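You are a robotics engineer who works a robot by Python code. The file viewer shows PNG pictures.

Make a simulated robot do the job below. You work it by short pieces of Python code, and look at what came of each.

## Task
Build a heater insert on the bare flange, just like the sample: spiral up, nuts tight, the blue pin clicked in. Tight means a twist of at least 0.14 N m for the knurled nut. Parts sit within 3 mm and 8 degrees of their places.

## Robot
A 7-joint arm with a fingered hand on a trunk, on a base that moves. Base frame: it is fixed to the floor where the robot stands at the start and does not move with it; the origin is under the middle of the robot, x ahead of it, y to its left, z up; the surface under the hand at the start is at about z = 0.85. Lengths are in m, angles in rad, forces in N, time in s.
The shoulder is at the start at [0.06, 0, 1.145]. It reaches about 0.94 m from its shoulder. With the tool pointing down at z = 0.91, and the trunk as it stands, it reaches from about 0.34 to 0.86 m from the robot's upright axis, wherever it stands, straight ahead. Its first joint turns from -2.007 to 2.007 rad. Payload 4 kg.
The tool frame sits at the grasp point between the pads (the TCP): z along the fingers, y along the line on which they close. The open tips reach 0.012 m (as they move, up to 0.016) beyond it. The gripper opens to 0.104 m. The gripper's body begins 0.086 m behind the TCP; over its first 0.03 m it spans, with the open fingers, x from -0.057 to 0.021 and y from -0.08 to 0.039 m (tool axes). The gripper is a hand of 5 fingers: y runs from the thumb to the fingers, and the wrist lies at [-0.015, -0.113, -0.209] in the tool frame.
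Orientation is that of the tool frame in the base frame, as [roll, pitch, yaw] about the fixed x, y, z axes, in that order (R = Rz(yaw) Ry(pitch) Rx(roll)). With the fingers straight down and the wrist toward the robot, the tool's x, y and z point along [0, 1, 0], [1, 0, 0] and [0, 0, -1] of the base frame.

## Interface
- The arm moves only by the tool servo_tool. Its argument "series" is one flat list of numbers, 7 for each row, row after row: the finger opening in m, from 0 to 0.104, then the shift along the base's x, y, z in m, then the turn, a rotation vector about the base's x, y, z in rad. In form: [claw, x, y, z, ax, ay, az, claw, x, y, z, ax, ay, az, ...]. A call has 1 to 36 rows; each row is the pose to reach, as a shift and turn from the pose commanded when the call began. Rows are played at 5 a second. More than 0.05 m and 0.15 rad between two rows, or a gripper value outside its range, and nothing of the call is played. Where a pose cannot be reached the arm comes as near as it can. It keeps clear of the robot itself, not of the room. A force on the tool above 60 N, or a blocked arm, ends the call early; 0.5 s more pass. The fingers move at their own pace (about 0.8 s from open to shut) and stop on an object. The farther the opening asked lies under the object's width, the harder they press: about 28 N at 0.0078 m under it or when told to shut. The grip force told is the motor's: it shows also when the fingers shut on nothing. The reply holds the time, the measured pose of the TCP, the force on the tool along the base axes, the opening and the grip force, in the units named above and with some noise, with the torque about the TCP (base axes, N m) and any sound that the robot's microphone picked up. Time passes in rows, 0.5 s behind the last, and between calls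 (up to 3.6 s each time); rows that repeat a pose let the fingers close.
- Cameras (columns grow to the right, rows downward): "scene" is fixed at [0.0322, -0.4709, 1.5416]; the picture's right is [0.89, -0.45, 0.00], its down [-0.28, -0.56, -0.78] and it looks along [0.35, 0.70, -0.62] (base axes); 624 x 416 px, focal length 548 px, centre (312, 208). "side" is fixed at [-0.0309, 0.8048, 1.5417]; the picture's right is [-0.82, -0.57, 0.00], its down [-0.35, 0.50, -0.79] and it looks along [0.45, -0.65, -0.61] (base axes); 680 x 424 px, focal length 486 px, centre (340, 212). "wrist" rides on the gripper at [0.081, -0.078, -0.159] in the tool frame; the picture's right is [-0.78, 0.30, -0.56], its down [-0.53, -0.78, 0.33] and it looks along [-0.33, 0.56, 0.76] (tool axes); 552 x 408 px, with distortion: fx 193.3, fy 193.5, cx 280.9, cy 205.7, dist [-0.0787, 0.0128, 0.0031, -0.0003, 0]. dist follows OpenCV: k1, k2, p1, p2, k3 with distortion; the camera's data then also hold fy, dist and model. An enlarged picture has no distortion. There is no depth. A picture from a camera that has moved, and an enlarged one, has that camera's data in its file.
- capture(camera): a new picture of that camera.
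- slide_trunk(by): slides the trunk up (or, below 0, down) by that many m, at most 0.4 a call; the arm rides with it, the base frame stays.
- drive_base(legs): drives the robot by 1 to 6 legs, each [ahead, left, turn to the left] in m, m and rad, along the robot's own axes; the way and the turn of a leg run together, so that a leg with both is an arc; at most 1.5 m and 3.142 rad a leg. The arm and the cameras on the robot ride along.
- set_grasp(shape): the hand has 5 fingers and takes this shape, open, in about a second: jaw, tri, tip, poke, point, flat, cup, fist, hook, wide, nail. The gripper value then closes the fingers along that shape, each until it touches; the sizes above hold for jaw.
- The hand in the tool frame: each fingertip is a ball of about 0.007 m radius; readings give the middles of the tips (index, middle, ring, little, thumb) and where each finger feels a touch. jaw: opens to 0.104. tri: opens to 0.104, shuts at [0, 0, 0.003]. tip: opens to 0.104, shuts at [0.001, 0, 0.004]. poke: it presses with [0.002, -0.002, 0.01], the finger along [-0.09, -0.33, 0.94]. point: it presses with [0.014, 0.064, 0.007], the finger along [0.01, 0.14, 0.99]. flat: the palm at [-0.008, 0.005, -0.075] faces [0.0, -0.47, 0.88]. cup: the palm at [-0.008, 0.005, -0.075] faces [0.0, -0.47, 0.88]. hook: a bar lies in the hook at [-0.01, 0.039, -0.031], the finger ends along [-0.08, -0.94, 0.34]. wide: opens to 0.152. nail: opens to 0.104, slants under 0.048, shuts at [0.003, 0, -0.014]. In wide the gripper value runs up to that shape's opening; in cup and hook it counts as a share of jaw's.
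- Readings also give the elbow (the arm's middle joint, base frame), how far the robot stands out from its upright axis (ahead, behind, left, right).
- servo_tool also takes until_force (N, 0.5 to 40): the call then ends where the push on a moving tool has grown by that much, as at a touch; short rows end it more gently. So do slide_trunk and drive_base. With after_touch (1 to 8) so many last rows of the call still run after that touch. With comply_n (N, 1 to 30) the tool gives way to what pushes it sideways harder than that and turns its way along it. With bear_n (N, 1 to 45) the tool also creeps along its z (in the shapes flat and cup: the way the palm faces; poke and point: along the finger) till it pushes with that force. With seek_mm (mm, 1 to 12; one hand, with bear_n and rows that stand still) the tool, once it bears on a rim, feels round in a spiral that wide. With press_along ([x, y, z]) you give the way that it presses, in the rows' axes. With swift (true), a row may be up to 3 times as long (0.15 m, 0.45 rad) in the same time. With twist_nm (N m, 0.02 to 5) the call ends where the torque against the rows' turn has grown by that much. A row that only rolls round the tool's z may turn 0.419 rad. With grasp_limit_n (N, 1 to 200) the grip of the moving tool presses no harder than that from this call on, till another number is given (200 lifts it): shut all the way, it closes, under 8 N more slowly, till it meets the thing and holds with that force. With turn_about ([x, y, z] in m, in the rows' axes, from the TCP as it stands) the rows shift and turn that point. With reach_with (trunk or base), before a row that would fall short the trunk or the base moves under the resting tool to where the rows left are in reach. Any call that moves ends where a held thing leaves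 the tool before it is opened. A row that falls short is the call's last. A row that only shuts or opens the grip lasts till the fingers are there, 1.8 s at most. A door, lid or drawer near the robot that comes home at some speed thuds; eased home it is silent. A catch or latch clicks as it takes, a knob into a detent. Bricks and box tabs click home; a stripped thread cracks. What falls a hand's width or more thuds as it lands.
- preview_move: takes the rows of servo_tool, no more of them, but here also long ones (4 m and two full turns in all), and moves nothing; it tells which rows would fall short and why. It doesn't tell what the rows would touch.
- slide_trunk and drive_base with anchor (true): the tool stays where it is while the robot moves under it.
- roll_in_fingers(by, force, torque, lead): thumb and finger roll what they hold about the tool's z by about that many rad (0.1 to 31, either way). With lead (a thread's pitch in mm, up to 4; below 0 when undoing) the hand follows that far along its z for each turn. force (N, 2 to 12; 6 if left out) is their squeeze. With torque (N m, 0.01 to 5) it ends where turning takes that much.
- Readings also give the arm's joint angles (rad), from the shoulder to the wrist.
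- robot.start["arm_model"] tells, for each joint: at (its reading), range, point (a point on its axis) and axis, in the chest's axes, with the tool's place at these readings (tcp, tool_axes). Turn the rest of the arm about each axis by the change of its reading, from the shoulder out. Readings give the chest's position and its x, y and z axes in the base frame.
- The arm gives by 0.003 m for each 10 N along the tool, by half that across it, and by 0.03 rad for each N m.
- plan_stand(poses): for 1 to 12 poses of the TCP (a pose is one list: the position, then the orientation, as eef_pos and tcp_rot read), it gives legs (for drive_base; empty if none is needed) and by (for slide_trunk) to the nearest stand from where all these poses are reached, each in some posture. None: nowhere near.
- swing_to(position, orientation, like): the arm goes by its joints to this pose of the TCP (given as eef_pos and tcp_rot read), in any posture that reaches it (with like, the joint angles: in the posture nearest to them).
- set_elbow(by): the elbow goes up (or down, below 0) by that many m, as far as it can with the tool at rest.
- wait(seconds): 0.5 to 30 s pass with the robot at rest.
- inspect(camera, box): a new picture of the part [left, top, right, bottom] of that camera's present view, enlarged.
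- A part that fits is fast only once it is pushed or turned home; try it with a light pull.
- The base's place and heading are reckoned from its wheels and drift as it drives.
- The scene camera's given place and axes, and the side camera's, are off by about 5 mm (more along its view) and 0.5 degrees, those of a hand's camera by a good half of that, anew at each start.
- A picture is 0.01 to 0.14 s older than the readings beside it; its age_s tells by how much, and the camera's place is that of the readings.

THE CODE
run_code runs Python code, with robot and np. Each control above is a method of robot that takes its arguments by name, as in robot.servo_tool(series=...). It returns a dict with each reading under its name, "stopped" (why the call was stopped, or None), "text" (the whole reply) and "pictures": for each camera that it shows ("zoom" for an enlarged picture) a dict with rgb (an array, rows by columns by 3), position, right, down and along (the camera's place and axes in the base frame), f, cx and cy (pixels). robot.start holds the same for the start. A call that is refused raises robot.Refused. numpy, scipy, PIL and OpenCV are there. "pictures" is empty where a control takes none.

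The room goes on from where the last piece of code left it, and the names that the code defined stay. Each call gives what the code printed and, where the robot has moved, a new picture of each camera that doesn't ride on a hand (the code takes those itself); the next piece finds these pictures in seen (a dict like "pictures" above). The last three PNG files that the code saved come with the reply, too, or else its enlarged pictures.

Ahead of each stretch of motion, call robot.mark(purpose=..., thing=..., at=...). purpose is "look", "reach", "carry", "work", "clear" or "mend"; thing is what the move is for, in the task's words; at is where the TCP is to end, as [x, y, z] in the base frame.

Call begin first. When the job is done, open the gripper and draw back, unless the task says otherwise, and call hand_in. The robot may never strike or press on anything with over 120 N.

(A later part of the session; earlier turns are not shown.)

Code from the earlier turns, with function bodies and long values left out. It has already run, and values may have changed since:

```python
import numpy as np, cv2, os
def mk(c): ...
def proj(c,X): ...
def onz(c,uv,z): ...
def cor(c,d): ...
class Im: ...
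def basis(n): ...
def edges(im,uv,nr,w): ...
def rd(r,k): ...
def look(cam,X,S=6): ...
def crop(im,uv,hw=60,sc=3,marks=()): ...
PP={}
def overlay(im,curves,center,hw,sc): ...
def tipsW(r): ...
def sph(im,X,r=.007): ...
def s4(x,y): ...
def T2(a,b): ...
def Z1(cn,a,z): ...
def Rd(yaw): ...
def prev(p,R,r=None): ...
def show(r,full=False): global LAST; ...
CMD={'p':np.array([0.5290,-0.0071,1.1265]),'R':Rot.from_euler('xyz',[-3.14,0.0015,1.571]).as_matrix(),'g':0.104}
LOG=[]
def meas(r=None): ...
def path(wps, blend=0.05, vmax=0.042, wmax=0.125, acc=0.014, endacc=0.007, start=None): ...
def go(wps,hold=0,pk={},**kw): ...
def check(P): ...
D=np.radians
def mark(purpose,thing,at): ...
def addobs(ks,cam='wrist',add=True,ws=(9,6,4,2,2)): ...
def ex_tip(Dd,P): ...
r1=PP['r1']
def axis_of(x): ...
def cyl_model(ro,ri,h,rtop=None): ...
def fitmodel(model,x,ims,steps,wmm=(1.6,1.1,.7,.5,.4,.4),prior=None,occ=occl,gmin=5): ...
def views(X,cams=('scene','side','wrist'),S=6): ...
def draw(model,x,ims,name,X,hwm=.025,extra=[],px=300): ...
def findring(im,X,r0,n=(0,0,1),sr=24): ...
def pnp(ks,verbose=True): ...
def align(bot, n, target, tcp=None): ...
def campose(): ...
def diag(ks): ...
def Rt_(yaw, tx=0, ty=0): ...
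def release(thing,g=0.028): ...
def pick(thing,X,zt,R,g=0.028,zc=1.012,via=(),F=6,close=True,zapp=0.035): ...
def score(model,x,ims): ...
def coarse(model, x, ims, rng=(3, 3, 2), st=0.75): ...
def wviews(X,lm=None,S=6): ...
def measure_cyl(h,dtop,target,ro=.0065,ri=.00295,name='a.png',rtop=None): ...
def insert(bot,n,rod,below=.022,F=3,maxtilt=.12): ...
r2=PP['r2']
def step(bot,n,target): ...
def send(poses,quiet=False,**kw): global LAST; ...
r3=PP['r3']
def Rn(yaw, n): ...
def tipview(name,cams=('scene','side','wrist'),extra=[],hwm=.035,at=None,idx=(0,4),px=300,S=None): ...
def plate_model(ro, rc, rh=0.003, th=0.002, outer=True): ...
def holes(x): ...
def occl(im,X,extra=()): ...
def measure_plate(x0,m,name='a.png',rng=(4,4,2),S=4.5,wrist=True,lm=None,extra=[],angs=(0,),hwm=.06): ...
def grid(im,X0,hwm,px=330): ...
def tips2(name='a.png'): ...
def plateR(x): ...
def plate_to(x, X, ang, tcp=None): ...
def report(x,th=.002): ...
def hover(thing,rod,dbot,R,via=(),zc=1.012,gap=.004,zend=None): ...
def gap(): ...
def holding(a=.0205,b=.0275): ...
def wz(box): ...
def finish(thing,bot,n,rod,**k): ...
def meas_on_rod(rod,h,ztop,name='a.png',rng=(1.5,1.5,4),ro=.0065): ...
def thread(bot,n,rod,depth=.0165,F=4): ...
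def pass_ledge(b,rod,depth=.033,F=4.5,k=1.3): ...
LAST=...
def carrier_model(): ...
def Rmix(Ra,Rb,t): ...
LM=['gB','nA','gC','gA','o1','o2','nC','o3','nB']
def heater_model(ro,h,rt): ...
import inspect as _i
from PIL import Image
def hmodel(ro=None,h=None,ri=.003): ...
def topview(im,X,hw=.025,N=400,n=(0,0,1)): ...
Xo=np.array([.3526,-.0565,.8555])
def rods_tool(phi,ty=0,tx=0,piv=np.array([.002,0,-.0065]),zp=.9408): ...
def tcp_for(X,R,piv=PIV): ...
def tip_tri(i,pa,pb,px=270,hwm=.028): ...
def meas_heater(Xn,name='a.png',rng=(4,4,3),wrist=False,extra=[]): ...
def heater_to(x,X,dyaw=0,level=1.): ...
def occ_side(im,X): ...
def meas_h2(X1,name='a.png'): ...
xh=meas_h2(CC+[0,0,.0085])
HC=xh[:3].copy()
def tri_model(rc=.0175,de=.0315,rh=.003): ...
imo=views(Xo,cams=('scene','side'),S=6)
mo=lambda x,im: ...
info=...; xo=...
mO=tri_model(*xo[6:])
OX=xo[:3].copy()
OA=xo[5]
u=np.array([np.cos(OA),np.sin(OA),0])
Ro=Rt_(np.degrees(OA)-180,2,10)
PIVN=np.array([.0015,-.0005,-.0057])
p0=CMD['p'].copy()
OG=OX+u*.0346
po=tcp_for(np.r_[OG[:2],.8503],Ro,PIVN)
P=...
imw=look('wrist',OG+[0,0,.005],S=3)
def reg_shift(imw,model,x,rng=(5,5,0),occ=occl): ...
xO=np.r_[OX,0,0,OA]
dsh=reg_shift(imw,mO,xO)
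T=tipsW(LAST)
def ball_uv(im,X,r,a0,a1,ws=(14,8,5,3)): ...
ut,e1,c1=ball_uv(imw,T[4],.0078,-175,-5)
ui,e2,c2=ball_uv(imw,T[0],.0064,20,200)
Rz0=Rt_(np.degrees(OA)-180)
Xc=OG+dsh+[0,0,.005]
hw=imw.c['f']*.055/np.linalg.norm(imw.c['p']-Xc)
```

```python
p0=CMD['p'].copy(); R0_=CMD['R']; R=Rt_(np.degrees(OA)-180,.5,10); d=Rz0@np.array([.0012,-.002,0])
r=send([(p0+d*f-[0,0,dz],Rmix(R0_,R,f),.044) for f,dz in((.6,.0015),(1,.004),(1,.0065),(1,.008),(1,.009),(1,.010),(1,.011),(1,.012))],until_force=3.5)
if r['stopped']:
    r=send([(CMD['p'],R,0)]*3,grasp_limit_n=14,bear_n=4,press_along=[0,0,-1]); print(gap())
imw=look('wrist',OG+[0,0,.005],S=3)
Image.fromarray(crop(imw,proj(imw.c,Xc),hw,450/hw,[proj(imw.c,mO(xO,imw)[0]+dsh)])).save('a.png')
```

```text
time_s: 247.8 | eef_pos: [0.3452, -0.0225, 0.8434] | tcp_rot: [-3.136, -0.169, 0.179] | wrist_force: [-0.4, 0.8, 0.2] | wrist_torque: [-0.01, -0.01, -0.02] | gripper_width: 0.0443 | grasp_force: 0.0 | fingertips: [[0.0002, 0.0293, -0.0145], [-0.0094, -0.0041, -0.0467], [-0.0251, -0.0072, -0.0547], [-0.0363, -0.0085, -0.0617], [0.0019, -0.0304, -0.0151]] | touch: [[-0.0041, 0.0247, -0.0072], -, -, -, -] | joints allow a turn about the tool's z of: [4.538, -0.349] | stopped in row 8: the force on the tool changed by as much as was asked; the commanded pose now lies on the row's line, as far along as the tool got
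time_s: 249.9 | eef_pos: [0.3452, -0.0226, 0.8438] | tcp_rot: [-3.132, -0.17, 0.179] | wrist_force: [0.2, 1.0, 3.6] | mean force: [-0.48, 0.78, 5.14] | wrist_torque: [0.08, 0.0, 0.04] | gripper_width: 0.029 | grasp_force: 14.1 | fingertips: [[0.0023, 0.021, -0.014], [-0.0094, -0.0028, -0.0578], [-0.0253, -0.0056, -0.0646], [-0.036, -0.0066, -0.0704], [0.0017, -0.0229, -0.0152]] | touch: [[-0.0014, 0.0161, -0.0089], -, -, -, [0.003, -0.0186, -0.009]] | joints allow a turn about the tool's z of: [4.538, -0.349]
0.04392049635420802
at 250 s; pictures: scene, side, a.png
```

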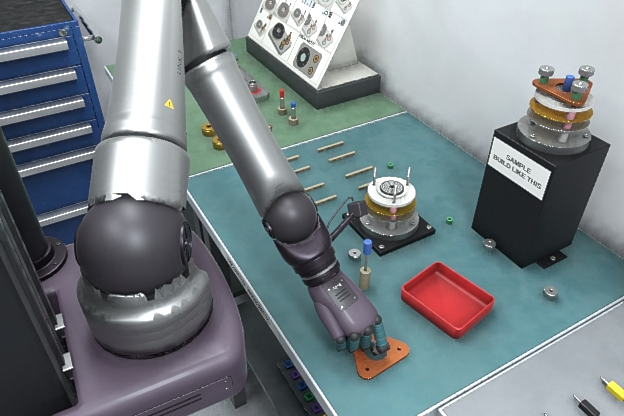

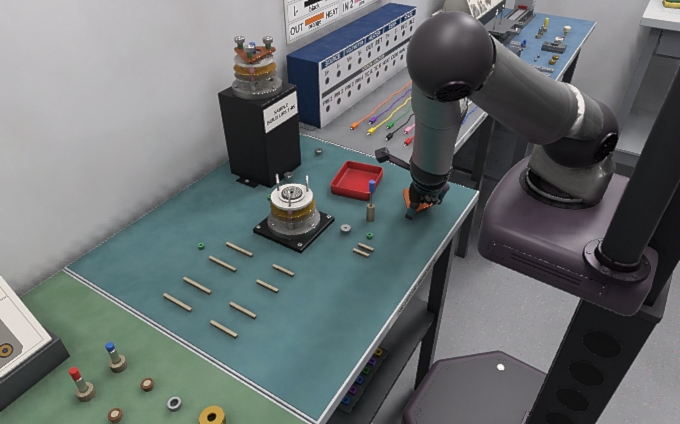

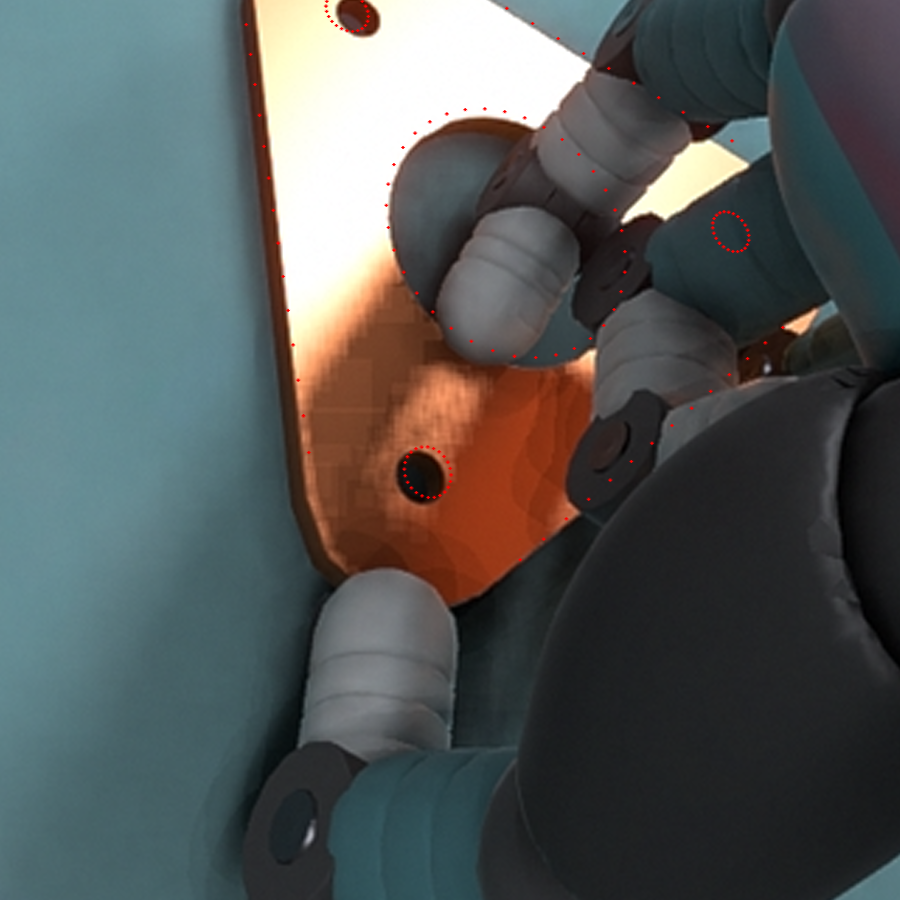

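```python
p1=CMD['p'].copy(); R=CMD['R']
mark('carry','orange triangle plate',[r1[0],r1[1],.938])
send([(p1+[0,0,dz],R,0) for dz in(.001,.0025,.005,.009,.014,.019,.023)]); print(gap())
for k in('o1','o2','o3'):
    if k in LM: LM.remove(k)
def meas_orange(x0,name='a.png',angs=(0,),rng=(4,4,3),wr=False,extra=[],occ=occl):
    ims=views(x0[:3],cams=('scene','side'),S=6); best=None
    for da in angs:
        x=np.array(x0,float); x[5]+=D(da); x=coarse(mO,x,ims,rng,1.)
        x,info=fitmodel(mO,x,ims,[1e-3]*3+[.025]*3,wmm=(2.5,1.8,1.2,.8,.5,.4,.4),occ=occ); sc=score(mO,x,ims)
        if best is None or sc>best[0]: best=(sc,x,info)
    _,x,info=best; print('plate',x[:3],'tilt',np.round(np.degrees(np.arctan(x[3:5])),2),'hole at',round(np.degrees(x[5]),2),info)
    iw=look('wrist',x[:3],S=2.6)
    draw(mO,x,ims+[iw],name,x[:3],hwm=.06,extra=extra,px=320); return x
xo=meas_orange(np.r_[OX+[0,0,.021],0,0,OA],angs=(0,-2,2))
pt,Rt=meas(); print((holes(xo)-pt)@Rt*1000, axis_of(xo)@Rt)
```

```text
time_s: 251.9 | eef_pos: [0.3451, -0.0212, 0.8625] | tcp_rot: [-3.135, -0.17, 0.18] | wrist_force: [-0.1, 0.5, -0.3] | wrist_torque: [-0.02, -0.03, -0.02] | gripper_width: 0.0115 | grasp_force: 0.1 | fingertips: [[0.0025, 0.0108, -0.0132], [-0.0092, -0.0038, -0.0471], [-0.0257, -0.0076, -0.0559], [-0.0354, -0.0086, -0.0621], [0.0026, -0.0151, -0.0152]] | joints allow a turn about the tool's z of: [3.491, -0.524] | stopped in row 7: the held thing left the tool; the commanded pose is now the measured one
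0.025977297780947116
plate [ 0.3499 -0.0512  0.876 ] tilt [3.3  6.94] hole at 95.73 {'med': 0.135, 'n': 30, 'sd': array([0.18, 0.16, 0.21, 4.51, 8.17, 5.86])}
[[  3.7097  -5.3443  -8.7973]
 [-29.6167  45.3225 -23.2963]
 [ 30.7372  50.8472  -8.6373]] [ 0.2444 -0.1148 -0.9629]
at 252 s; pictures: scene, side, a.png
```

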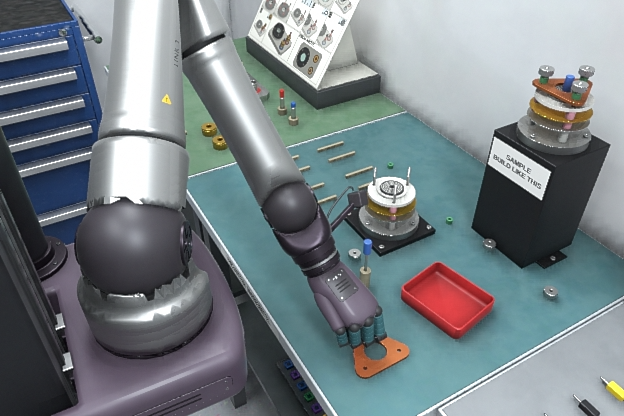

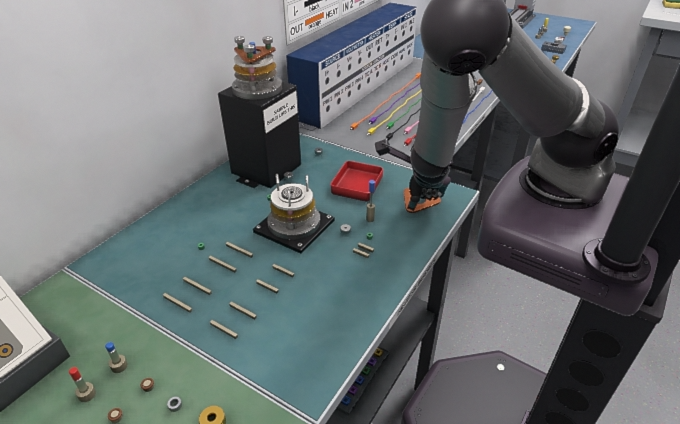

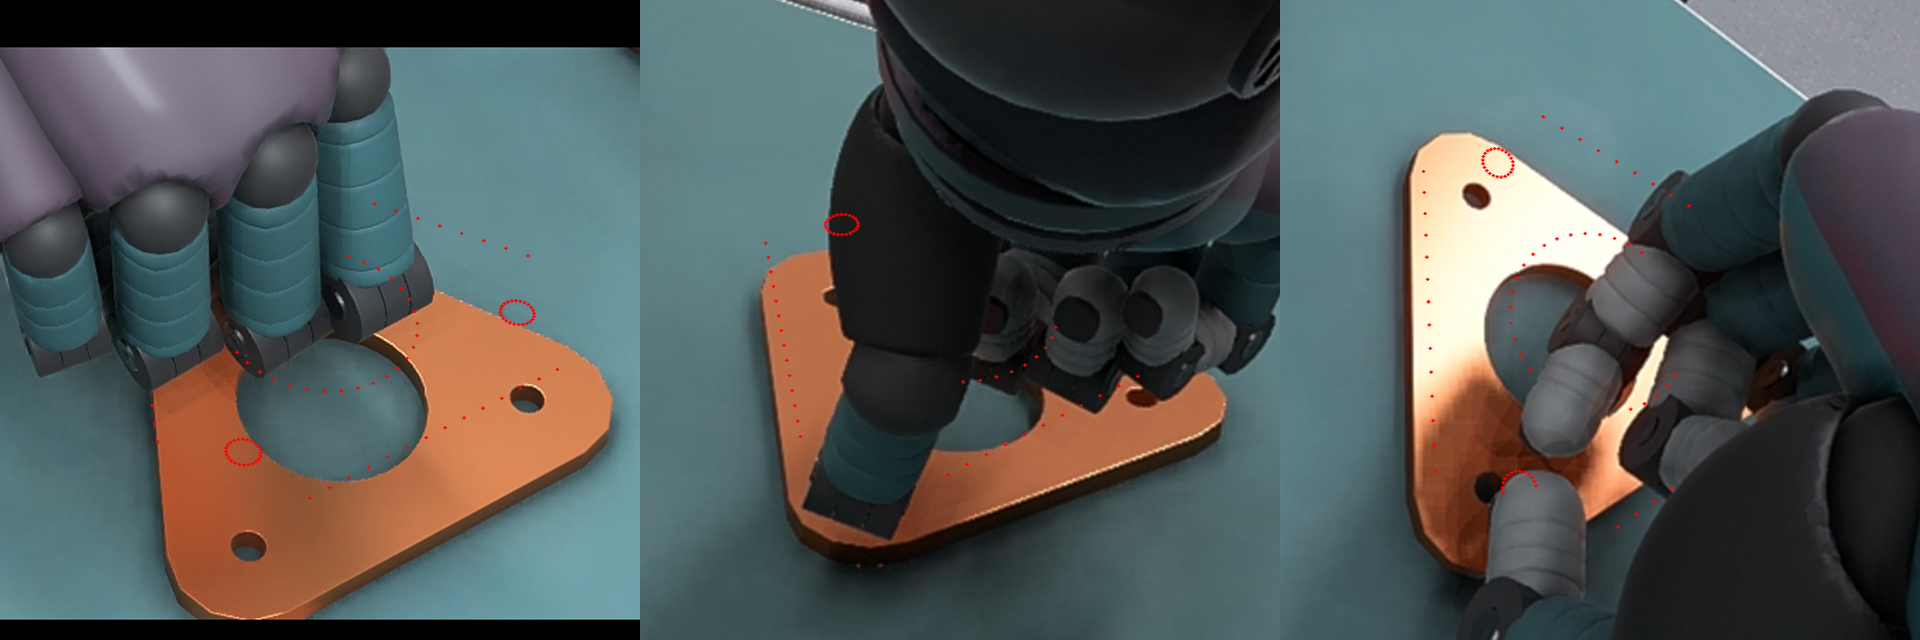

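```python
xo=meas_orange(np.r_[OX,0,0,OA],angs=(0,-3,3,-6,6))
for i,(p,R_,r_) in enumerate(LOG):
    if r_.get('shape')=='nail' and p[2]<.89:
        t=r_['text'].split('\n'); print(i,' | '.join(l for l in t if l.startswith(('time','eef','tcp_rot','wrist_force','mean','grasp_f','touch','stopped'))),np.round(rd(r_,'fingertips')[[0,4]]*1000,1).tolist())
```

```text
plate [ 0.3517 -0.0549  0.8555] tilt [-0.04  0.01] hole at 93.5 {'med': 0.069, 'n': 181, 'sd': array([0.04, 0.05, 0.05, 1.7 , 2.75, 1.5 ])}
20 time_s: 57.8 | eef_pos: [0.4339, 0.4175, 0.8795] | tcp_rot: [3.039, -0.044, 1.222] | wrist_force: [-0.5, 0.2, -0.8] | grasp_force: 0.3 [[1.1, 29.6, -13.5], [1.0, -31.2, -12.8]]
21 time_s: 59.5 | eef_pos: [0.4337, 0.4153, 0.852] | tcp_rot: [3.085, -0.038, 1.22] | wrist_force: [0.2, 0.3, -0.5] | grasp_force: 0.0 [[1.0, 29.9, -13.5], [1.3, -30.2, -14.7]]
22 time_s: 61.7 | eef_pos: [0.4318, 0.4183, 0.8489] | tcp_rot: [3.088, -0.037, 1.22] | wrist_force: [-1.8, 0.1, 2.5] | mean force: [-0.48, -0.16, 0.86] | grasp_force: 4.8 | touch: [[0.0017, 0.0151, -0.0114], -, -, -, [0.0031, -0.019, -0.01]] [[2.1, 20.7, -13.8], [1.5, -23.7, -15.0]]
23 time_s: 63.1 | eef_pos: [0.4345, 0.4163, 0.8744] | tcp_rot: [3.085, -0.038, 1.22] | wrist_force: [0.3, 0.2, -0.6] | grasp_force: 5.2 | touch: [[0.0008, 0.0158, -0.0101], -, -, -, [0.004, -0.0174, -0.0095]] [[1.6, 19.9, -14.2], [1.8, -22.5, -14.2]]
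28 time_s: 73.1 | eef_pos: [0.5509, 0.1608, 0.8899] | tcp_rot: [-3.132, 0.079, 0.761] | wrist_force: [1.4, 1.0, 0.2] | grasp_force: 5.4 | touch: [[0.0011, 0.0162, -0.0092], -, -, -, [0.0034, -0.0185, -0.0094]] [[2.1, 19.1, -12.9], [1.8, -22.5, -14.2]]
43 time_s: 118.3 | eef_pos: [0.719, 0.3801, 0.8507] | tcp_rot: [-3.141, 0.005, 1.652] | wrist_force: [0.5, 0.7, 0.2] | grasp_force: 0.1 [[1.5, 30.1, -14.7], [0.5, -30.3, -15.0]]
44 time_s: 120.0 | eef_pos: [0.7186, 0.3801, 0.8437] | tcp_rot: [-3.141, 0.005, 1.652] | wrist_force: [0.2, 1.0, 1.6] | grasp_force: 0.1 | touch: [[0.0044, 0.0269, -0.0067], -, -, -, -] | stopped in row 5: the force on the tool changed by as much as was asked; the commanded pose now lies on the row's line, as far along as the tool got [[1.4, 29.4, -14.7], [0.5, -30.3, -15.0]]
45 time_s: 122.1 | eef_pos: [0.719, 0.3799, 0.8437] | tcp_rot: [-3.141, 0.003, 1.652] | wrist_force: [-1.2, 0.3, 3.2] | mean force: [-0.23, -0.95, 2.84] | grasp_force: 5.1 | touch: [[0.002, 0.0166, -0.007], -, -, -, [-0.0019, -0.0179, -0.0071]] [[2.2, 20.4, -13.8], [1.9, -24.6, -15.2]]
46 time_s: 123.7 | eef_pos: [0.7181, 0.3794, 0.8577] | tcp_rot: [-3.141, 0.005, 1.652] | wrist_force: [-0.6, -0.4, -0.3] | grasp_force: 0.0 | stopped in row 5: the held thing left the tool; the commanded pose is now the measured one [[2.9, 12.7, -13.8], [1.9, -18.1, -15.1]]
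47 time_s: 126.7 | eef_pos: [0.7171, 0.381, 0.8442] | tcp_rot: [3.126, 0.005, 1.635] | wrist_force: [0.9, 0.1, 0.7] | grasp_force: 0.0 | touch: [[0.0053, 0.0267, -0.0059], -, -, -, [-0.0019, -0.0244, -0.0072]] | stopped in row 8: the force on the tool changed by as much as was asked; the commanded pose now lies on the row's line, as far along as the tool got [[1.3, 29.3, -13.9], [1.1, -29.8, -15.1]]
48 time_s: 128.5 | eef_pos: [0.7169, 0.3809, 0.8439] | tcp_rot: [3.126, 0.005, 1.637] | wrist_force: [-2.9, -1.4, 7.0] | mean force: [-2.03, -0.9, 7.76] | grasp_force: 13.6 | touch: [[0.001, 0.0161, -0.0068], -, -, -, [0.0006, -0.0184, -0.0072]] [[1.0, 21.2, -13.6], [2.1, -23.6, -14.7]]
49 time_s: 130.3 | eef_pos: [0.7175, 0.3804, 0.8463] | tcp_rot: [3.126, 0.005, 1.635] | wrist_force: [1.5, 0.1, -0.7] | grasp_force: 13.2 | touch: [[0.0003, 0.0158, -0.0075], -, -, -, [0.0005, -0.0191, -0.0082]] [[2.9, 20.1, -13.5], [2.2, -23.5, -13.1]]
50 time_s: 131.6 | eef_pos: [0.7172, 0.3802, 0.8558] | tcp_rot: [3.126, 0.005, 1.635] | wrist_force: [-1.0, 0.3, -0.8] | grasp_force: 14.1 | touch: [[0.0004, 0.017, -0.007], -, -, -, [-0.0001, -0.0195, -0.0073]] [[2.9, 20.1, -13.5], [2.2, -23.5, -13.1]]
75 time_s: 200.5 | eef_pos: [0.7172, 0.2398, 0.8567] | tcp_rot: [-2.997, 0.004, 1.749] | wrist_force: [-0.4, 0.4, -1.0] | grasp_force: 0.0 [[2.3, 24.4, -14.0], [1.8, -24.2, -15.1]]
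76 time_s: 202.5 | eef_pos: [0.7175, 0.241, 0.8456] | tcp_rot: [-3.002, 0.004, 1.746] | wrist_force: [-0.1, 0.0, 2.2] | grasp_force: 0.1 | touch: [[0.006, 0.0284, -0.0072], -, -, -, -] | stopped in row 6: the force on the tool changed by as much as was asked; the commanded pose now lies on the row's line, as far along as the tool got [[2.0, 22.9, -13.8], [1.8, -24.2, -15.1]]
77 time_s: 204.5 | eef_pos: [0.7184, 0.2409, 0.8473] | tcp_rot: [-3.0, 0.004, 1.747] | wrist_force: [0.0, -1.2, 5.4] | mean force: [0.66, -0.75, 3.81] | grasp_force: 13.2 | touch: [[-0.0004, 0.011, -0.0069], -, -, -, [0.0008, -0.0105, -0.0081]] [[3.3, 15.7, -13.1], [2.5, -16.0, -14.6]]
78 time_s: 206.5 | eef_pos: [0.7169, 0.2409, 0.859] | tcp_rot: [-3.0, 0.004, 1.747] | wrist_force: [-0.7, -0.6, -1.8] | grasp_force: 14.0 | touch: [[0.0006, 0.0099, -0.0074], -, -, -, [0.0011, -0.0127, -0.0083]] [[2.9, 14.3, -13.6], [2.9, -17.2, -14.3]]
79 time_s: 207.9 | eef_pos: [0.7177, 0.2409, 0.8771] | tcp_rot: [-3.0, 0.004, 1.747] | wrist_force: [-0.3, 0.0, -1.4] | grasp_force: 14.4 | touch: [[-0.0001, 0.0101, -0.0068], -, -, -, [0.0013, -0.012, -0.0082]] [[2.9, 14.3, -13.6], [2.9, -17.2, -14.3]]
88 time_s: 224.9 | eef_pos: [0.2794, 0.4282, 0.8556] | tcp_rot: [-3.141, 0.214, 1.381] | wrist_force: [0.2, -0.3, 0.2] | grasp_force: 0.1 [[1.3, 33.4, -11.1], [0.2, -34.0, -12.5]]
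89 time_s: 228.0 | eef_pos: [0.2816, 0.4274, 0.8474] | tcp_rot: [-3.14, 0.214, 1.383] | wrist_force: [0.1, -0.7, 1.9] | mean force: [-0.08, -0.15, 0.74] | grasp_force: 8.0 | touch: [[0.0001, 0.0199, -0.0095], -, -, -, [-0.0009, -0.0208, -0.0073]] [[2.0, 24.0, -13.6], [0.8, -27.0, -14.8]]
90 time_s: 230.4 | eef_pos: [0.2814, 0.4285, 0.844] | tcp_rot: [-3.139, 0.212, 1.38] | wrist_force: [1.7, -0.5, 2.2] | mean force: [0.52, -0.45, 2.43] | grasp_force: 4.4 | touch: [[0.0032, 0.0193, -0.0129], -, -, -, [0.0009, -0.0207, -0.0116]] [[2.5, 25.5, -14.5], [1.3, -26.9, -15.8]]
91 time_s: 232.0 | eef_pos: [0.2831, 0.4296, 0.8645] | tcp_rot: [-3.139, 0.214, 1.381] | wrist_force: [0.2, 0.1, -0.3] | grasp_force: 3.8 | touch: [[0.0013, 0.0202, -0.0126], -, -, -, [0.0002, -0.0213, -0.0116]] [[0.7, 24.5, -12.6], [1.0, -26.7, -14.8]]
96 time_s: 245.8 | eef_pos: [0.3461, -0.0254, 0.854] | tcp_rot: [-3.108, -0.17, 0.174] | wrist_force: [-0.6, -0.5, 0.6] | grasp_force: 0.0 [[0.5, 28.8, -13.1], [1.0, -31.0, -14.5]]
97 time_s: 247.8 | eef_pos: [0.3452, -0.0225, 0.8434] | tcp_rot: [-3.136, -0.169, 0.179] | wrist_force: [-0.4, 0.8, 0.2] | grasp_force: 0.0 | touch: [[-0.0041, 0.0247, -0.0072], -, -, -, -] | stopped in row 8: the force on the tool changed by as much as was asked; the commanded pose now lies on the row's line, as far along as the tool got [[0.2, 29.3, -14.5], [1.9, -30.4, -15.1]]
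98 time_s: 249.9 | eef_pos: [0.3452, -0.0226, 0.8438] | tcp_rot: [-3.132, -0.17, 0.179] | wrist_force: [0.2, 1.0, 3.6] | mean force: [-0.48, 0.78, 5.14] | grasp_force: 14.1 | touch: [[-0.0014, 0.0161, -0.0089], -, -, -, [0.003, -0.0186, -0.009]] [[2.3, 21.0, -14.0], [1.7, -22.9, -15.2]]
99 time_s: 251.9 | eef_pos: [0.3451, -0.0212, 0.8625] | tcp_rot: [-3.135, -0.17, 0.18] | wrist_force: [-0.1, 0.5, -0.3] | grasp_force: 0.1 | stopped in row 7: the held thing left the tool; the commanded pose is now the measured one [[2.5, 10.8, -13.2], [2.6, -15.1, -15.2]]
at 252 s; pictures: a.png
```

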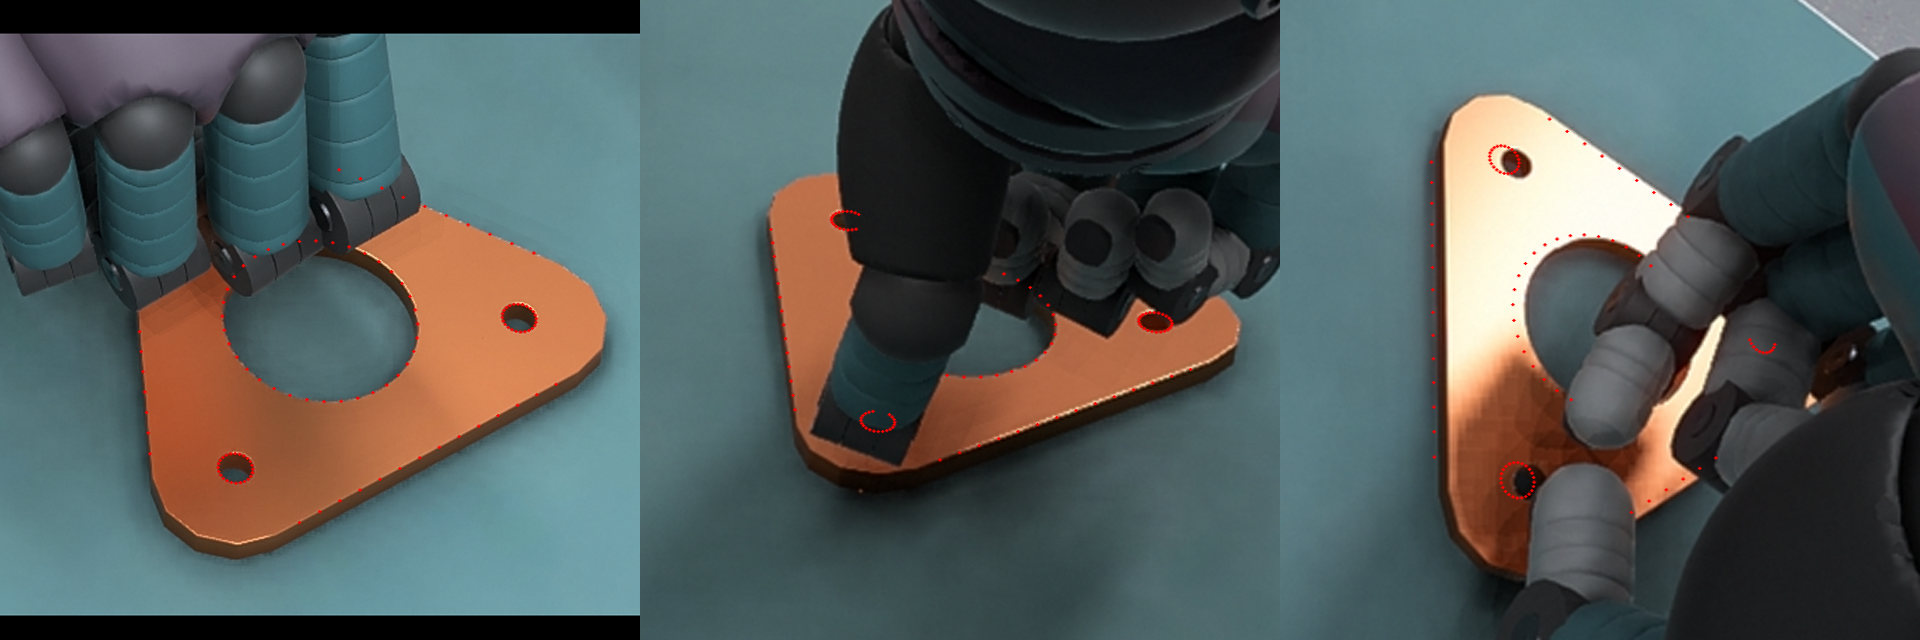

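```python
for i,(p,R_,r_) in enumerate(LOG):
    if 50<i<60 or 79<i<88:
        t=r_['text'].split('\n'); pt,Rt=meas(r_)
        print(i,r_['shape'],' | '.join(l[:110] for l in t if l.startswith(('eef','tcp_rot','wrist_force','grasp_f','touch','stopped'))),'rods in tool',np.round((np.array([r1,r2,r3])-pt)@Rt*1000).tolist())
print(LAST['text'])
```

```text
51 nail eef_pos: [0.5171, 0.2105, 0.9766] | tcp_rot: [3.141, -0.004, 0.621] | wrist_force: [0.4, 0.0, -0.9] | grasp_force: 13.8 | touch: [[-0.0019, 0.017, -0.007], -, -, -, [-0.0007, -0.0172, -0.0069]] rods in tool [[-0.0, -6.0, 0.0], [28.0, 49.0, 0.0], [-34.0, 46.0, -0.0]]
52 nail eef_pos: [0.5141, 0.2103, 0.9723] | tcp_rot: [3.106, -0.029, 0.623] | wrist_force: [-0.2, -0.4, -0.9] | grasp_force: 14.2 | touch: [[-0.0022, 0.0175, -0.0067], -, -, -, [0.0005, -0.0175, -0.0065]] rods in tool [[2.0, -5.0, -4.0], [31.0, 51.0, -2.0], [-32.0, 48.0, -4.0]]
53 nail eef_pos: [0.5144, 0.2092, 0.9125] | tcp_rot: [3.103, -0.019, 0.611] | wrist_force: [-0.3, 0.6, -0.6] | grasp_force: 13.6 | touch: [[-0.0005, 0.0172, -0.0069], -, -, -, [-0.0002, -0.0176, -0.0059]] rods in tool [[4.0, -3.0, -64.0], [33.0, 52.0, -62.0], [-30.0, 49.0, -63.0]]
54 nail eef_pos: [0.514, 0.2092, 0.9078] | tcp_rot: [3.102, -0.021, 0.608] | wrist_force: [0.2, 0.1, -0.4] | grasp_force: 14.4 | touch: [[-0.0012, 0.017, -0.0076], -, -, -, [-0.0001, -0.0174, -0.0066]] rods in tool [[4.0, -3.0, -69.0], [33.0, 52.0, -66.0], [-29.0, 50.0, -67.0]]
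55 nail eef_pos: [0.5138, 0.2084, 1.0109] | tcp_rot: [3.102, -0.021, 0.608] | wrist_force: [-0.7, -0.6, -1.1] | grasp_force: 0.0 rods in tool [[3.0, -8.0, 34.0], [32.0, 47.0, 37.0], [-30.0, 45.0, 36.0]]
56 tip eef_pos: [0.3237, 0.1337, 0.8621] | tcp_rot: [3.109, 0.001, 1.19] | wrist_force: [-0.7, -0.4, 4.1] | grasp_force: 6.3 | touch: [[0.0, 0.0044, 0.0038], -, -, -, [0.0023, -0.0104, 0.0066]] rods in tool [[146.0, 149.0, -110.0], [140.0, 211.0, -108.0], [90.0, 175.0, -109.0]]
57 tip eef_pos: [0.5145, 0.155, 0.9904] | tcp_rot: [3.109, -0.002, 1.569] | wrist_force: [-0.3, -0.4, 0.4] | grasp_force: 6.1 | touch: [[-0.0006, 0.0052, 0.0036], -, -, -, [0.001, -0.0072, 0.0031]] rods in tool [[61.0, -2.0, 14.0], [32.0, 53.0, 16.0], [-2.0, 1.0, 14.0]]
58 tip eef_pos: [0.5164, 0.1524, 0.9654] | tcp_rot: [3.09, 0.002, 1.574] | wrist_force: [-2.0, -0.4, 0.0] | grasp_force: 5.4 | touch: [[0.0006, 0.0048, 0.003], -, -, -, [0.0015, -0.008, 0.0027]] | stopped in row 10: the force on the tool changed by as much as was asked; the commanded pose now lies on the r rods in tool [[63.0, -2.0, -11.0], [34.0, 53.0, -9.0], [1.0, 0.0, -11.0]]
59 tip eef_pos: [0.5177, 0.1517, 0.9674] | tcp_rot: [3.09, 0.001, 1.574] | wrist_force: [-0.1, -0.8, -0.1] | grasp_force: 0.0 rods in tool [[64.0, -4.0, -9.0], [35.0, 51.0, -7.0], [2.0, -1.0, -9.0]]
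80 nail eef_pos: [0.5552, 0.164, 0.981] | tcp_rot: [-2.948, -0.02, 0.896] | wrist_force: [0.2, -0.9, -0.1] | grasp_force: 14.0 | touch: [[-0.0002, 0.011, -0.0065], -, -, -, [0.0024, -0.0119, -0.0082]] rods in tool [[14.0, -63.0, 17.0], [26.0, -3.0, 6.0], [-33.0, -23.0, 8.0]]
81 nail eef_pos: [0.5563, 0.1639, 0.9757] | tcp_rot: [-2.972, -0.014, 0.86] | wrist_force: [0.1, 0.5, -0.6] | grasp_force: 14.4 | touch: [[0.0006, 0.0109, -0.0067], -, -, -, [0.0019, -0.0117, -0.0081]] rods in tool [[11.0, -66.0, 11.0], [25.0, -6.0, 0.0], [-34.0, -23.0, 3.0]]
82 nail eef_pos: [0.5561, 0.1648, 0.9575] | tcp_rot: [-2.983, -0.005, 0.861] | wrist_force: [0.2, 0.0, -2.5] | grasp_force: 14.1 | touch: [[0.0, 0.0108, -0.0071], -, -, -, [0.0013, -0.0109, -0.0083]] rods in tool [[11.0, -68.0, -8.0], [25.0, -8.0, -18.0], [-35.0, -26.0, -15.0]]
83 nail eef_pos: [0.5559, 0.1656, 0.9553] | tcp_rot: [-2.983, -0.005, 0.861] | wrist_force: [-0.6, -1.4, -2.3] | grasp_force: 14.3 | touch: [[0.0001, 0.0107, -0.0069], -, -, -, [0.002, -0.0104, -0.0093]] | stopped in row 4: the force on the tool changed by as much as was asked; the commanded pose now lies on the ro rods in tool [[10.0, -68.0, -11.0], [25.0, -8.0, -20.0], [-35.0, -25.0, -18.0]]
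84 nail eef_pos: [0.5562, 0.1649, 0.9563] | tcp_rot: [-3.034, 0.027, 0.851] | wrist_force: [-0.5, -0.2, -0.8] | grasp_force: 13.7 | touch: [[0.0007, 0.0112, -0.0065], -, -, -, [-0.0001, -0.0111, -0.0075]] rods in tool [[9.0, -68.0, -13.0], [24.0, -8.0, -20.0], [-36.0, -24.0, -17.0]]
85 nail eef_pos: [0.5553, 0.1648, 0.9523] | tcp_rot: [-3.029, 0.031, 0.859] | wrist_force: [0.2, 1.1, -2.1] | grasp_force: 13.9 | touch: [[0.0002, 0.0113, -0.0056], -, -, -, [0.0001, -0.0108, -0.008]] rods in tool [[10.0, -67.0, -17.0], [25.0, -7.0, -24.0], [-35.0, -25.0, -21.0]]
86 nail eef_pos: [0.555, 0.164, 0.9285] | tcp_rot: [-3.017, 0.02, 0.862] | wrist_force: [0.0, 0.7, -1.4] | grasp_force: 13.8 | touch: [[0.0008, 0.011, -0.0061], -, -, -, [0.0, -0.0106, -0.0077]] rods in tool [[11.0, -71.0, -40.0], [25.0, -11.0, -48.0], [-34.0, -28.0, -44.0]]
87 nail eef_pos: [0.5542, 0.163, 1.003] | tcp_rot: [-3.017, 0.02, 0.862] | wrist_force: [-0.6, -0.3, -0.1] | grasp_force: 0.0 rods in tool [[14.0, -62.0, 34.0], [28.0, -2.0, 26.0], [-32.0, -19.0, 30.0]]
time_s: 251.9
eef_pos: [0.3451, -0.0212, 0.8625]
tcp_rot: [-3.135, -0.17, 0.18]
wrist_force: [-0.1, 0.5, -0.3]
wrist_torque: [-0.02, -0.03, -0.02]
gripper_width: 0.0115
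grasp_force: 0.1
shape: nail
fingertips: [[0.0025, 0.0108, -0.0132], [-0.0092, -0.0038, -0.0471], [-0.0257, -0.0076, -0.0559], [-0.0354, -0.0086, -0.0621], [0.0026, -0.0151, -0.0152]]
joint angles: [-1.11, 0.925, -0.763, 2.431, -0.843, 0.086, 2.845]
elbow: [0.1852, 0.2502, 1.3586]
joints allow a turn about the tool's z of: [3.491, -0.524]
trunk travel left (down, up): [-0.728, 0.262]
robot x, y, heading: [0.0024, 0.0024, -0.002]
stands out: [0.363, 0.276, 0.336, 0.276]
chest position: [0.0009, 0.002, 1.1487]
chest axes: [[1.0, 0.0, -0.0009], [0.0, 1.0, -0.0015], [0.0009, 0.0015, 1.0]]
stopped in row 7: the held thing left the tool; the commanded pose is now the measured one
at 252 s; pictures: none, as the robot has not moved
```

```python
OX=xo[:3].copy(); OA=xo[5]; u=np.array([np.cos(OA),np.sin(OA),0]); OG=OX+u*.0346
Rz0=Rt_(np.degrees(OA)-180); Ro=Rt_(np.degrees(OA)-180,0,2)
po=tcp_for(np.r_[OG[:2],.8503],Ro,PIVN)+Rz0@np.array([.0005,-.002,0]); po[2]=.8465
p0=CMD['p'].copy(); R0_=CMD['R']
mark('mend','orange triangle plate',po)
P=[(np.r_[(p0+(po-p0)*f)[:2],z],Rmix(R0_,Ro,f),.044) for f,z in((.3,.862),(.75,.860),(1,.857),(1,.8525),(1,.849),(1,.847),(1,.8465))]
print(check(P)); r=send(P,until_force=3.5)
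def tips_on_plate(xO,name='a.png'):
    imw=look('wrist',OG+[0,0,.005],S=3); dsh=reg_shift(imw,mO,xO); T=tipsW(LAST)
    ut,e1,c1=ball_uv(imw,T[4],.0078,-175,-5); ui,e2,c2=ball_uv(imw,T[0],.0064,20,200); print(e1,e2)
    for nme,uv,z in(('thumb',ut,T[4][2]),('index',ui,T[0][2])): print(nme,np.round((onz(imw.c,uv,z+dsh[2])-dsh-OG)@Rz0*1000,2))
    Xc=OG+dsh+[0,0,.005]; hw=imw.c['f']*.055/np.linalg.norm(imw.c['p']-Xc)
    Image.fromarray(crop(imw,proj(imw.c,Xc),hw,450/hw,[proj(imw.c,mO(xO,imw)[0]+dsh),c1,c2])).save(name)
tips_on_plate(np.r_[OX,0,0,OA])
```

```text
every row is in reach
time_s: 253.7 | eef_pos: [0.3496, -0.0178, 0.8469] | tcp_rot: [3.138, -0.028, 0.063] | wrist_force: [-0.8, -0.1, 0.3] | wrist_torque: [0.01, 0.02, 0.02] | gripper_width: 0.044 | grasp_force: 0.1 | fingertips: [[0.0007, 0.0288, -0.0139], [-0.0092, -0.0038, -0.0471], [-0.0249, -0.0067, -0.0549], [-0.0354, -0.0086, -0.0621], [0.0013, -0.0301, -0.015]] | joints allow a turn about the tool's z of: [2.967, -0.873]
apparent shift mm [-2.05 -0.43  0.05] {'med': 0.056, 'n': 99, 'sd': array([0.1 , 0.15, 0.22])}
0.25243337323613546 0.8165801030125759
thumb [  0.56 -30.71  -6.32]
index [-0.55 20.85 -5.42]
at 254 s; pictures: scene, side, a.png
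```

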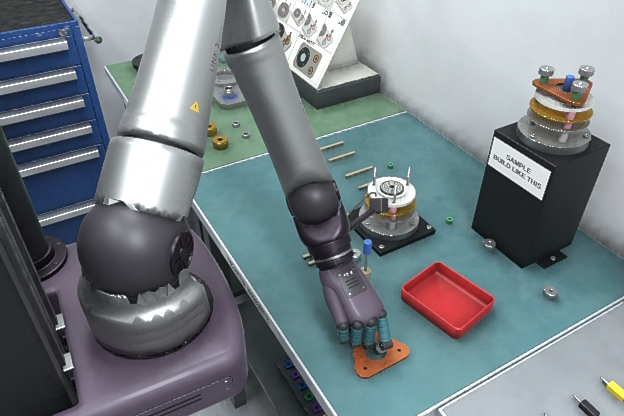

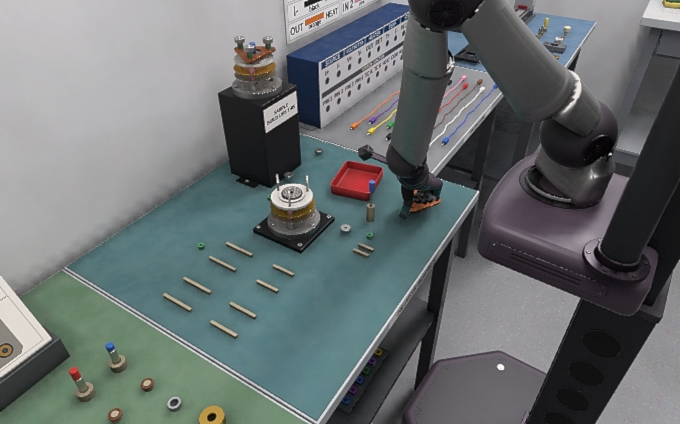

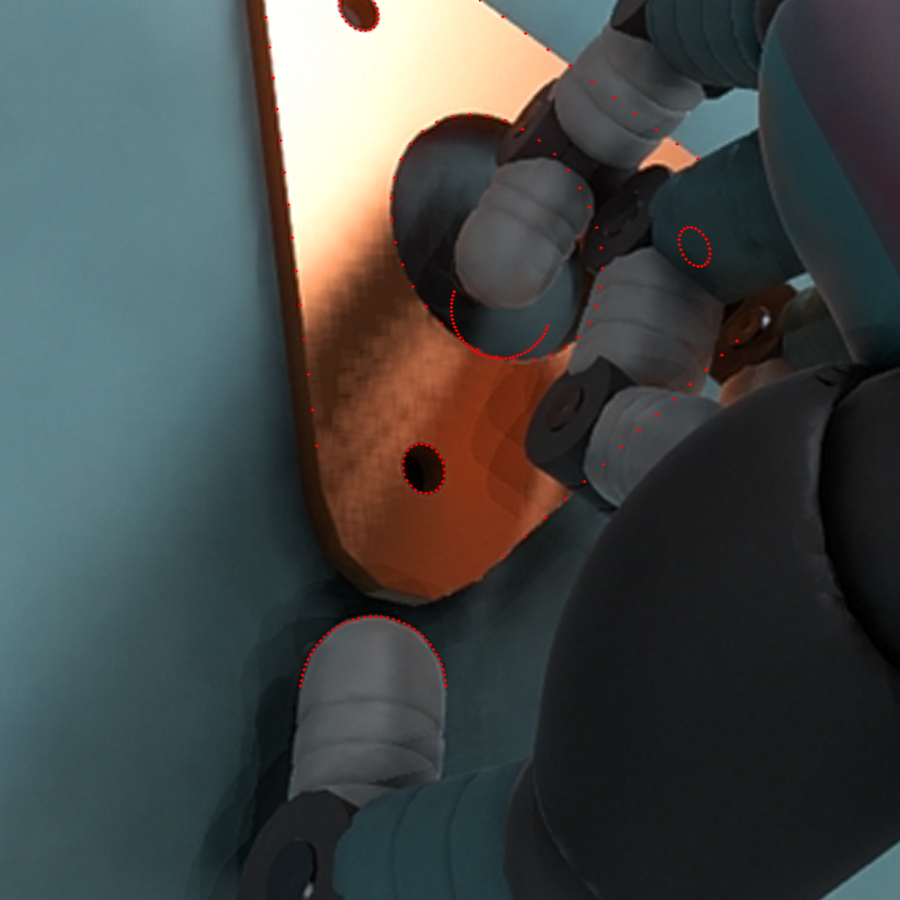

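```python
p1=CMD['p']+Rz0@np.array([-.0008,.0009,.0009]); R=CMD['R']
r=send([(p1,R,.044),(p1,R,0),(p1,R,0),(p1,R,0)],grasp_limit_n=14); print(gap())
import re
def touches():
    l=[l for l in LAST['text'].split('\n') if l.startswith('touch')]
    if not l: return None
    v=eval(l[0].split(':',1)[1].replace(' -,',' None,').replace('[-,','[None,').replace(' -]',' None]')); t=rd(LAST,'fingertips')
    return [None if a is None else np.round((np.array(a)-b)*1000,1).tolist() for a,b in zip(v,t)]
print(touches())
xo=meas_orange(np.r_[OX,0,0,OA],angs=(0,-2,2))
```

```text
time_s: 255.9 | eef_pos: [0.3492, -0.0204, 0.8463] | tcp_rot: [3.139, -0.029, 0.063] | wrist_force: [0.3, -0.2, 2.9] | mean force: [-0.05, -0.38, 1.59] | wrist_torque: [0.01, 0.03, 0.06] | gripper_width: 0.0284 | grasp_force: 13.7 | fingertips: [[0.0017, 0.0208, -0.0133], [-0.0093, -0.0034, -0.0562], [-0.025, -0.007, -0.0631], [-0.0373, -0.0059, -0.0685], [0.0015, -0.0231, -0.0153]] | touch: [[-0.0012, 0.0159, -0.0079], -, -, -, [0.0013, -0.0184, -0.0076]] | joints allow a turn about the tool's z of: [2.967, -0.873]
0.04394598957811736
[[-2.9, -4.9, 5.4], None, None, None, [-0.2, 4.7, 7.7]]
plate [ 0.352  -0.0541  0.8555] tilt [-0.17  0.06] hole at 92.85 {'med': 0.057, 'n': 126, 'sd': array([0.08, 0.12, 0.11, 2.72, 4.83, 2.24])}
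at 256 s; pictures: scene, side, a.png
```

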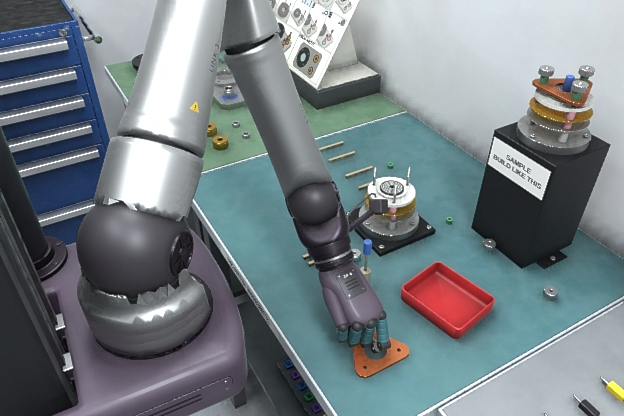

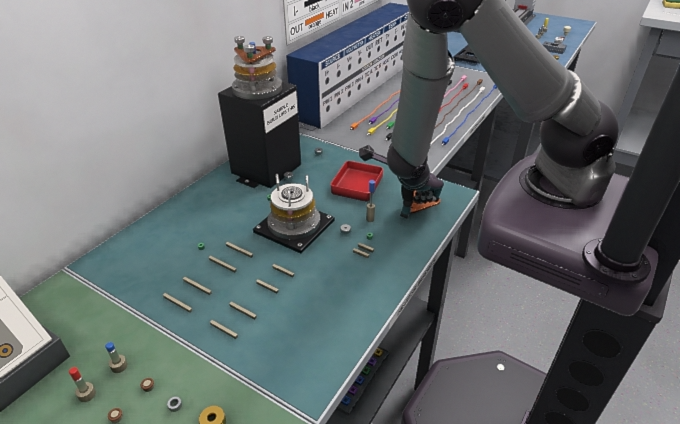

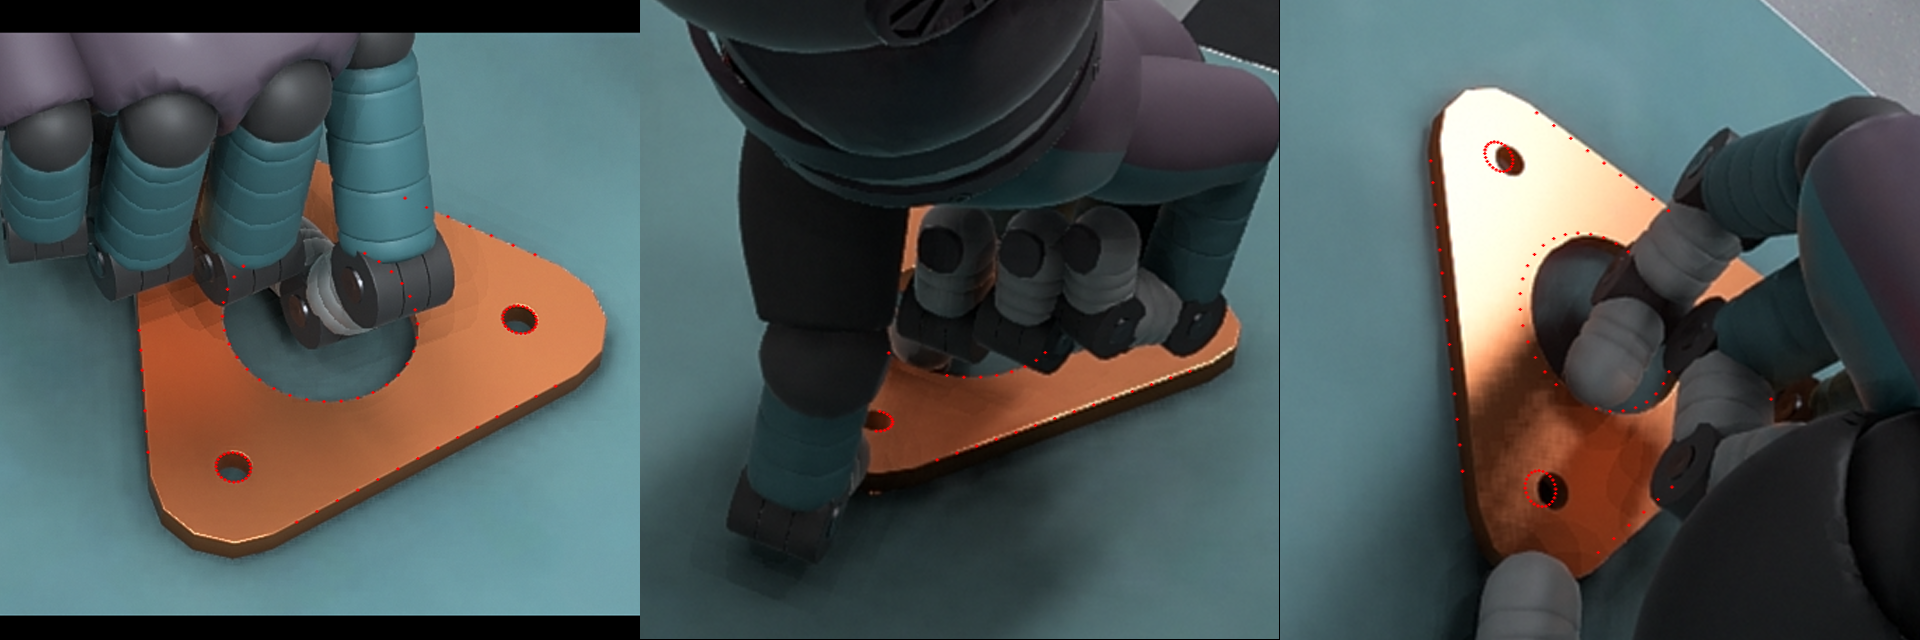

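```python
p1=CMD['p'].copy(); R=CMD['R']
mark('carry','orange triangle plate',[r1[0],r1[1],.940])
r=send([(p1+[0,0,dz],R,0) for dz in(.0007,.0015,.0025,.004,.006,.008,.010,.011)]); print(gap(),touches())
xo=meas_orange(xo+[0,0,.008,0,0,0],angs=(0,-2,2),rng=(3,3,6))
pt,Rt=meas(); print((holes(xo)-pt)@Rt*1000, axis_of(xo)@Rt)
```

```text
time_s: 257.9 | eef_pos: [0.3492, -0.0189, 0.8574] | tcp_rot: [-3.14, -0.03, 0.065] | wrist_force: [-0.2, -0.9, -2.2] | wrist_torque: [0.1, 0.01, 0.0] | gripper_width: 0.0269 | grasp_force: 14.1 | fingertips: [[0.0017, 0.0208, -0.0133], [-0.0084, -0.0035, -0.057], [-0.0252, -0.0049, -0.0651], [-0.037, -0.006, -0.0703], [0.0015, -0.0231, -0.0153]] | touch: [[-0.0017, 0.0172, -0.0071], -, -, -, [0.0032, -0.0178, -0.0074]] | joints allow a turn about the tool's z of: [2.967, -1.047]
0.04394598957811736 [[-3.4, -3.6, 6.2], None, None, None, [1.7, 5.3, 7.9]]
plate [ 0.351  -0.0536  0.8633] tilt [ 6.76 -2.78] hole at 89.82 {'med': 0.063, 'n': 132, 'sd': array([0.07, 0.1 , 0.09, 2.33, 4.22, 1.92])}
[[  2.1809  -1.1064  -7.6025]
 [-32.3418  50.7722  -9.7921]
 [ 29.2112  54.648   -0.6156]] [ 0.1439  0.0541 -0.9881]
at 258 s; pictures: scene, side, a.png
```

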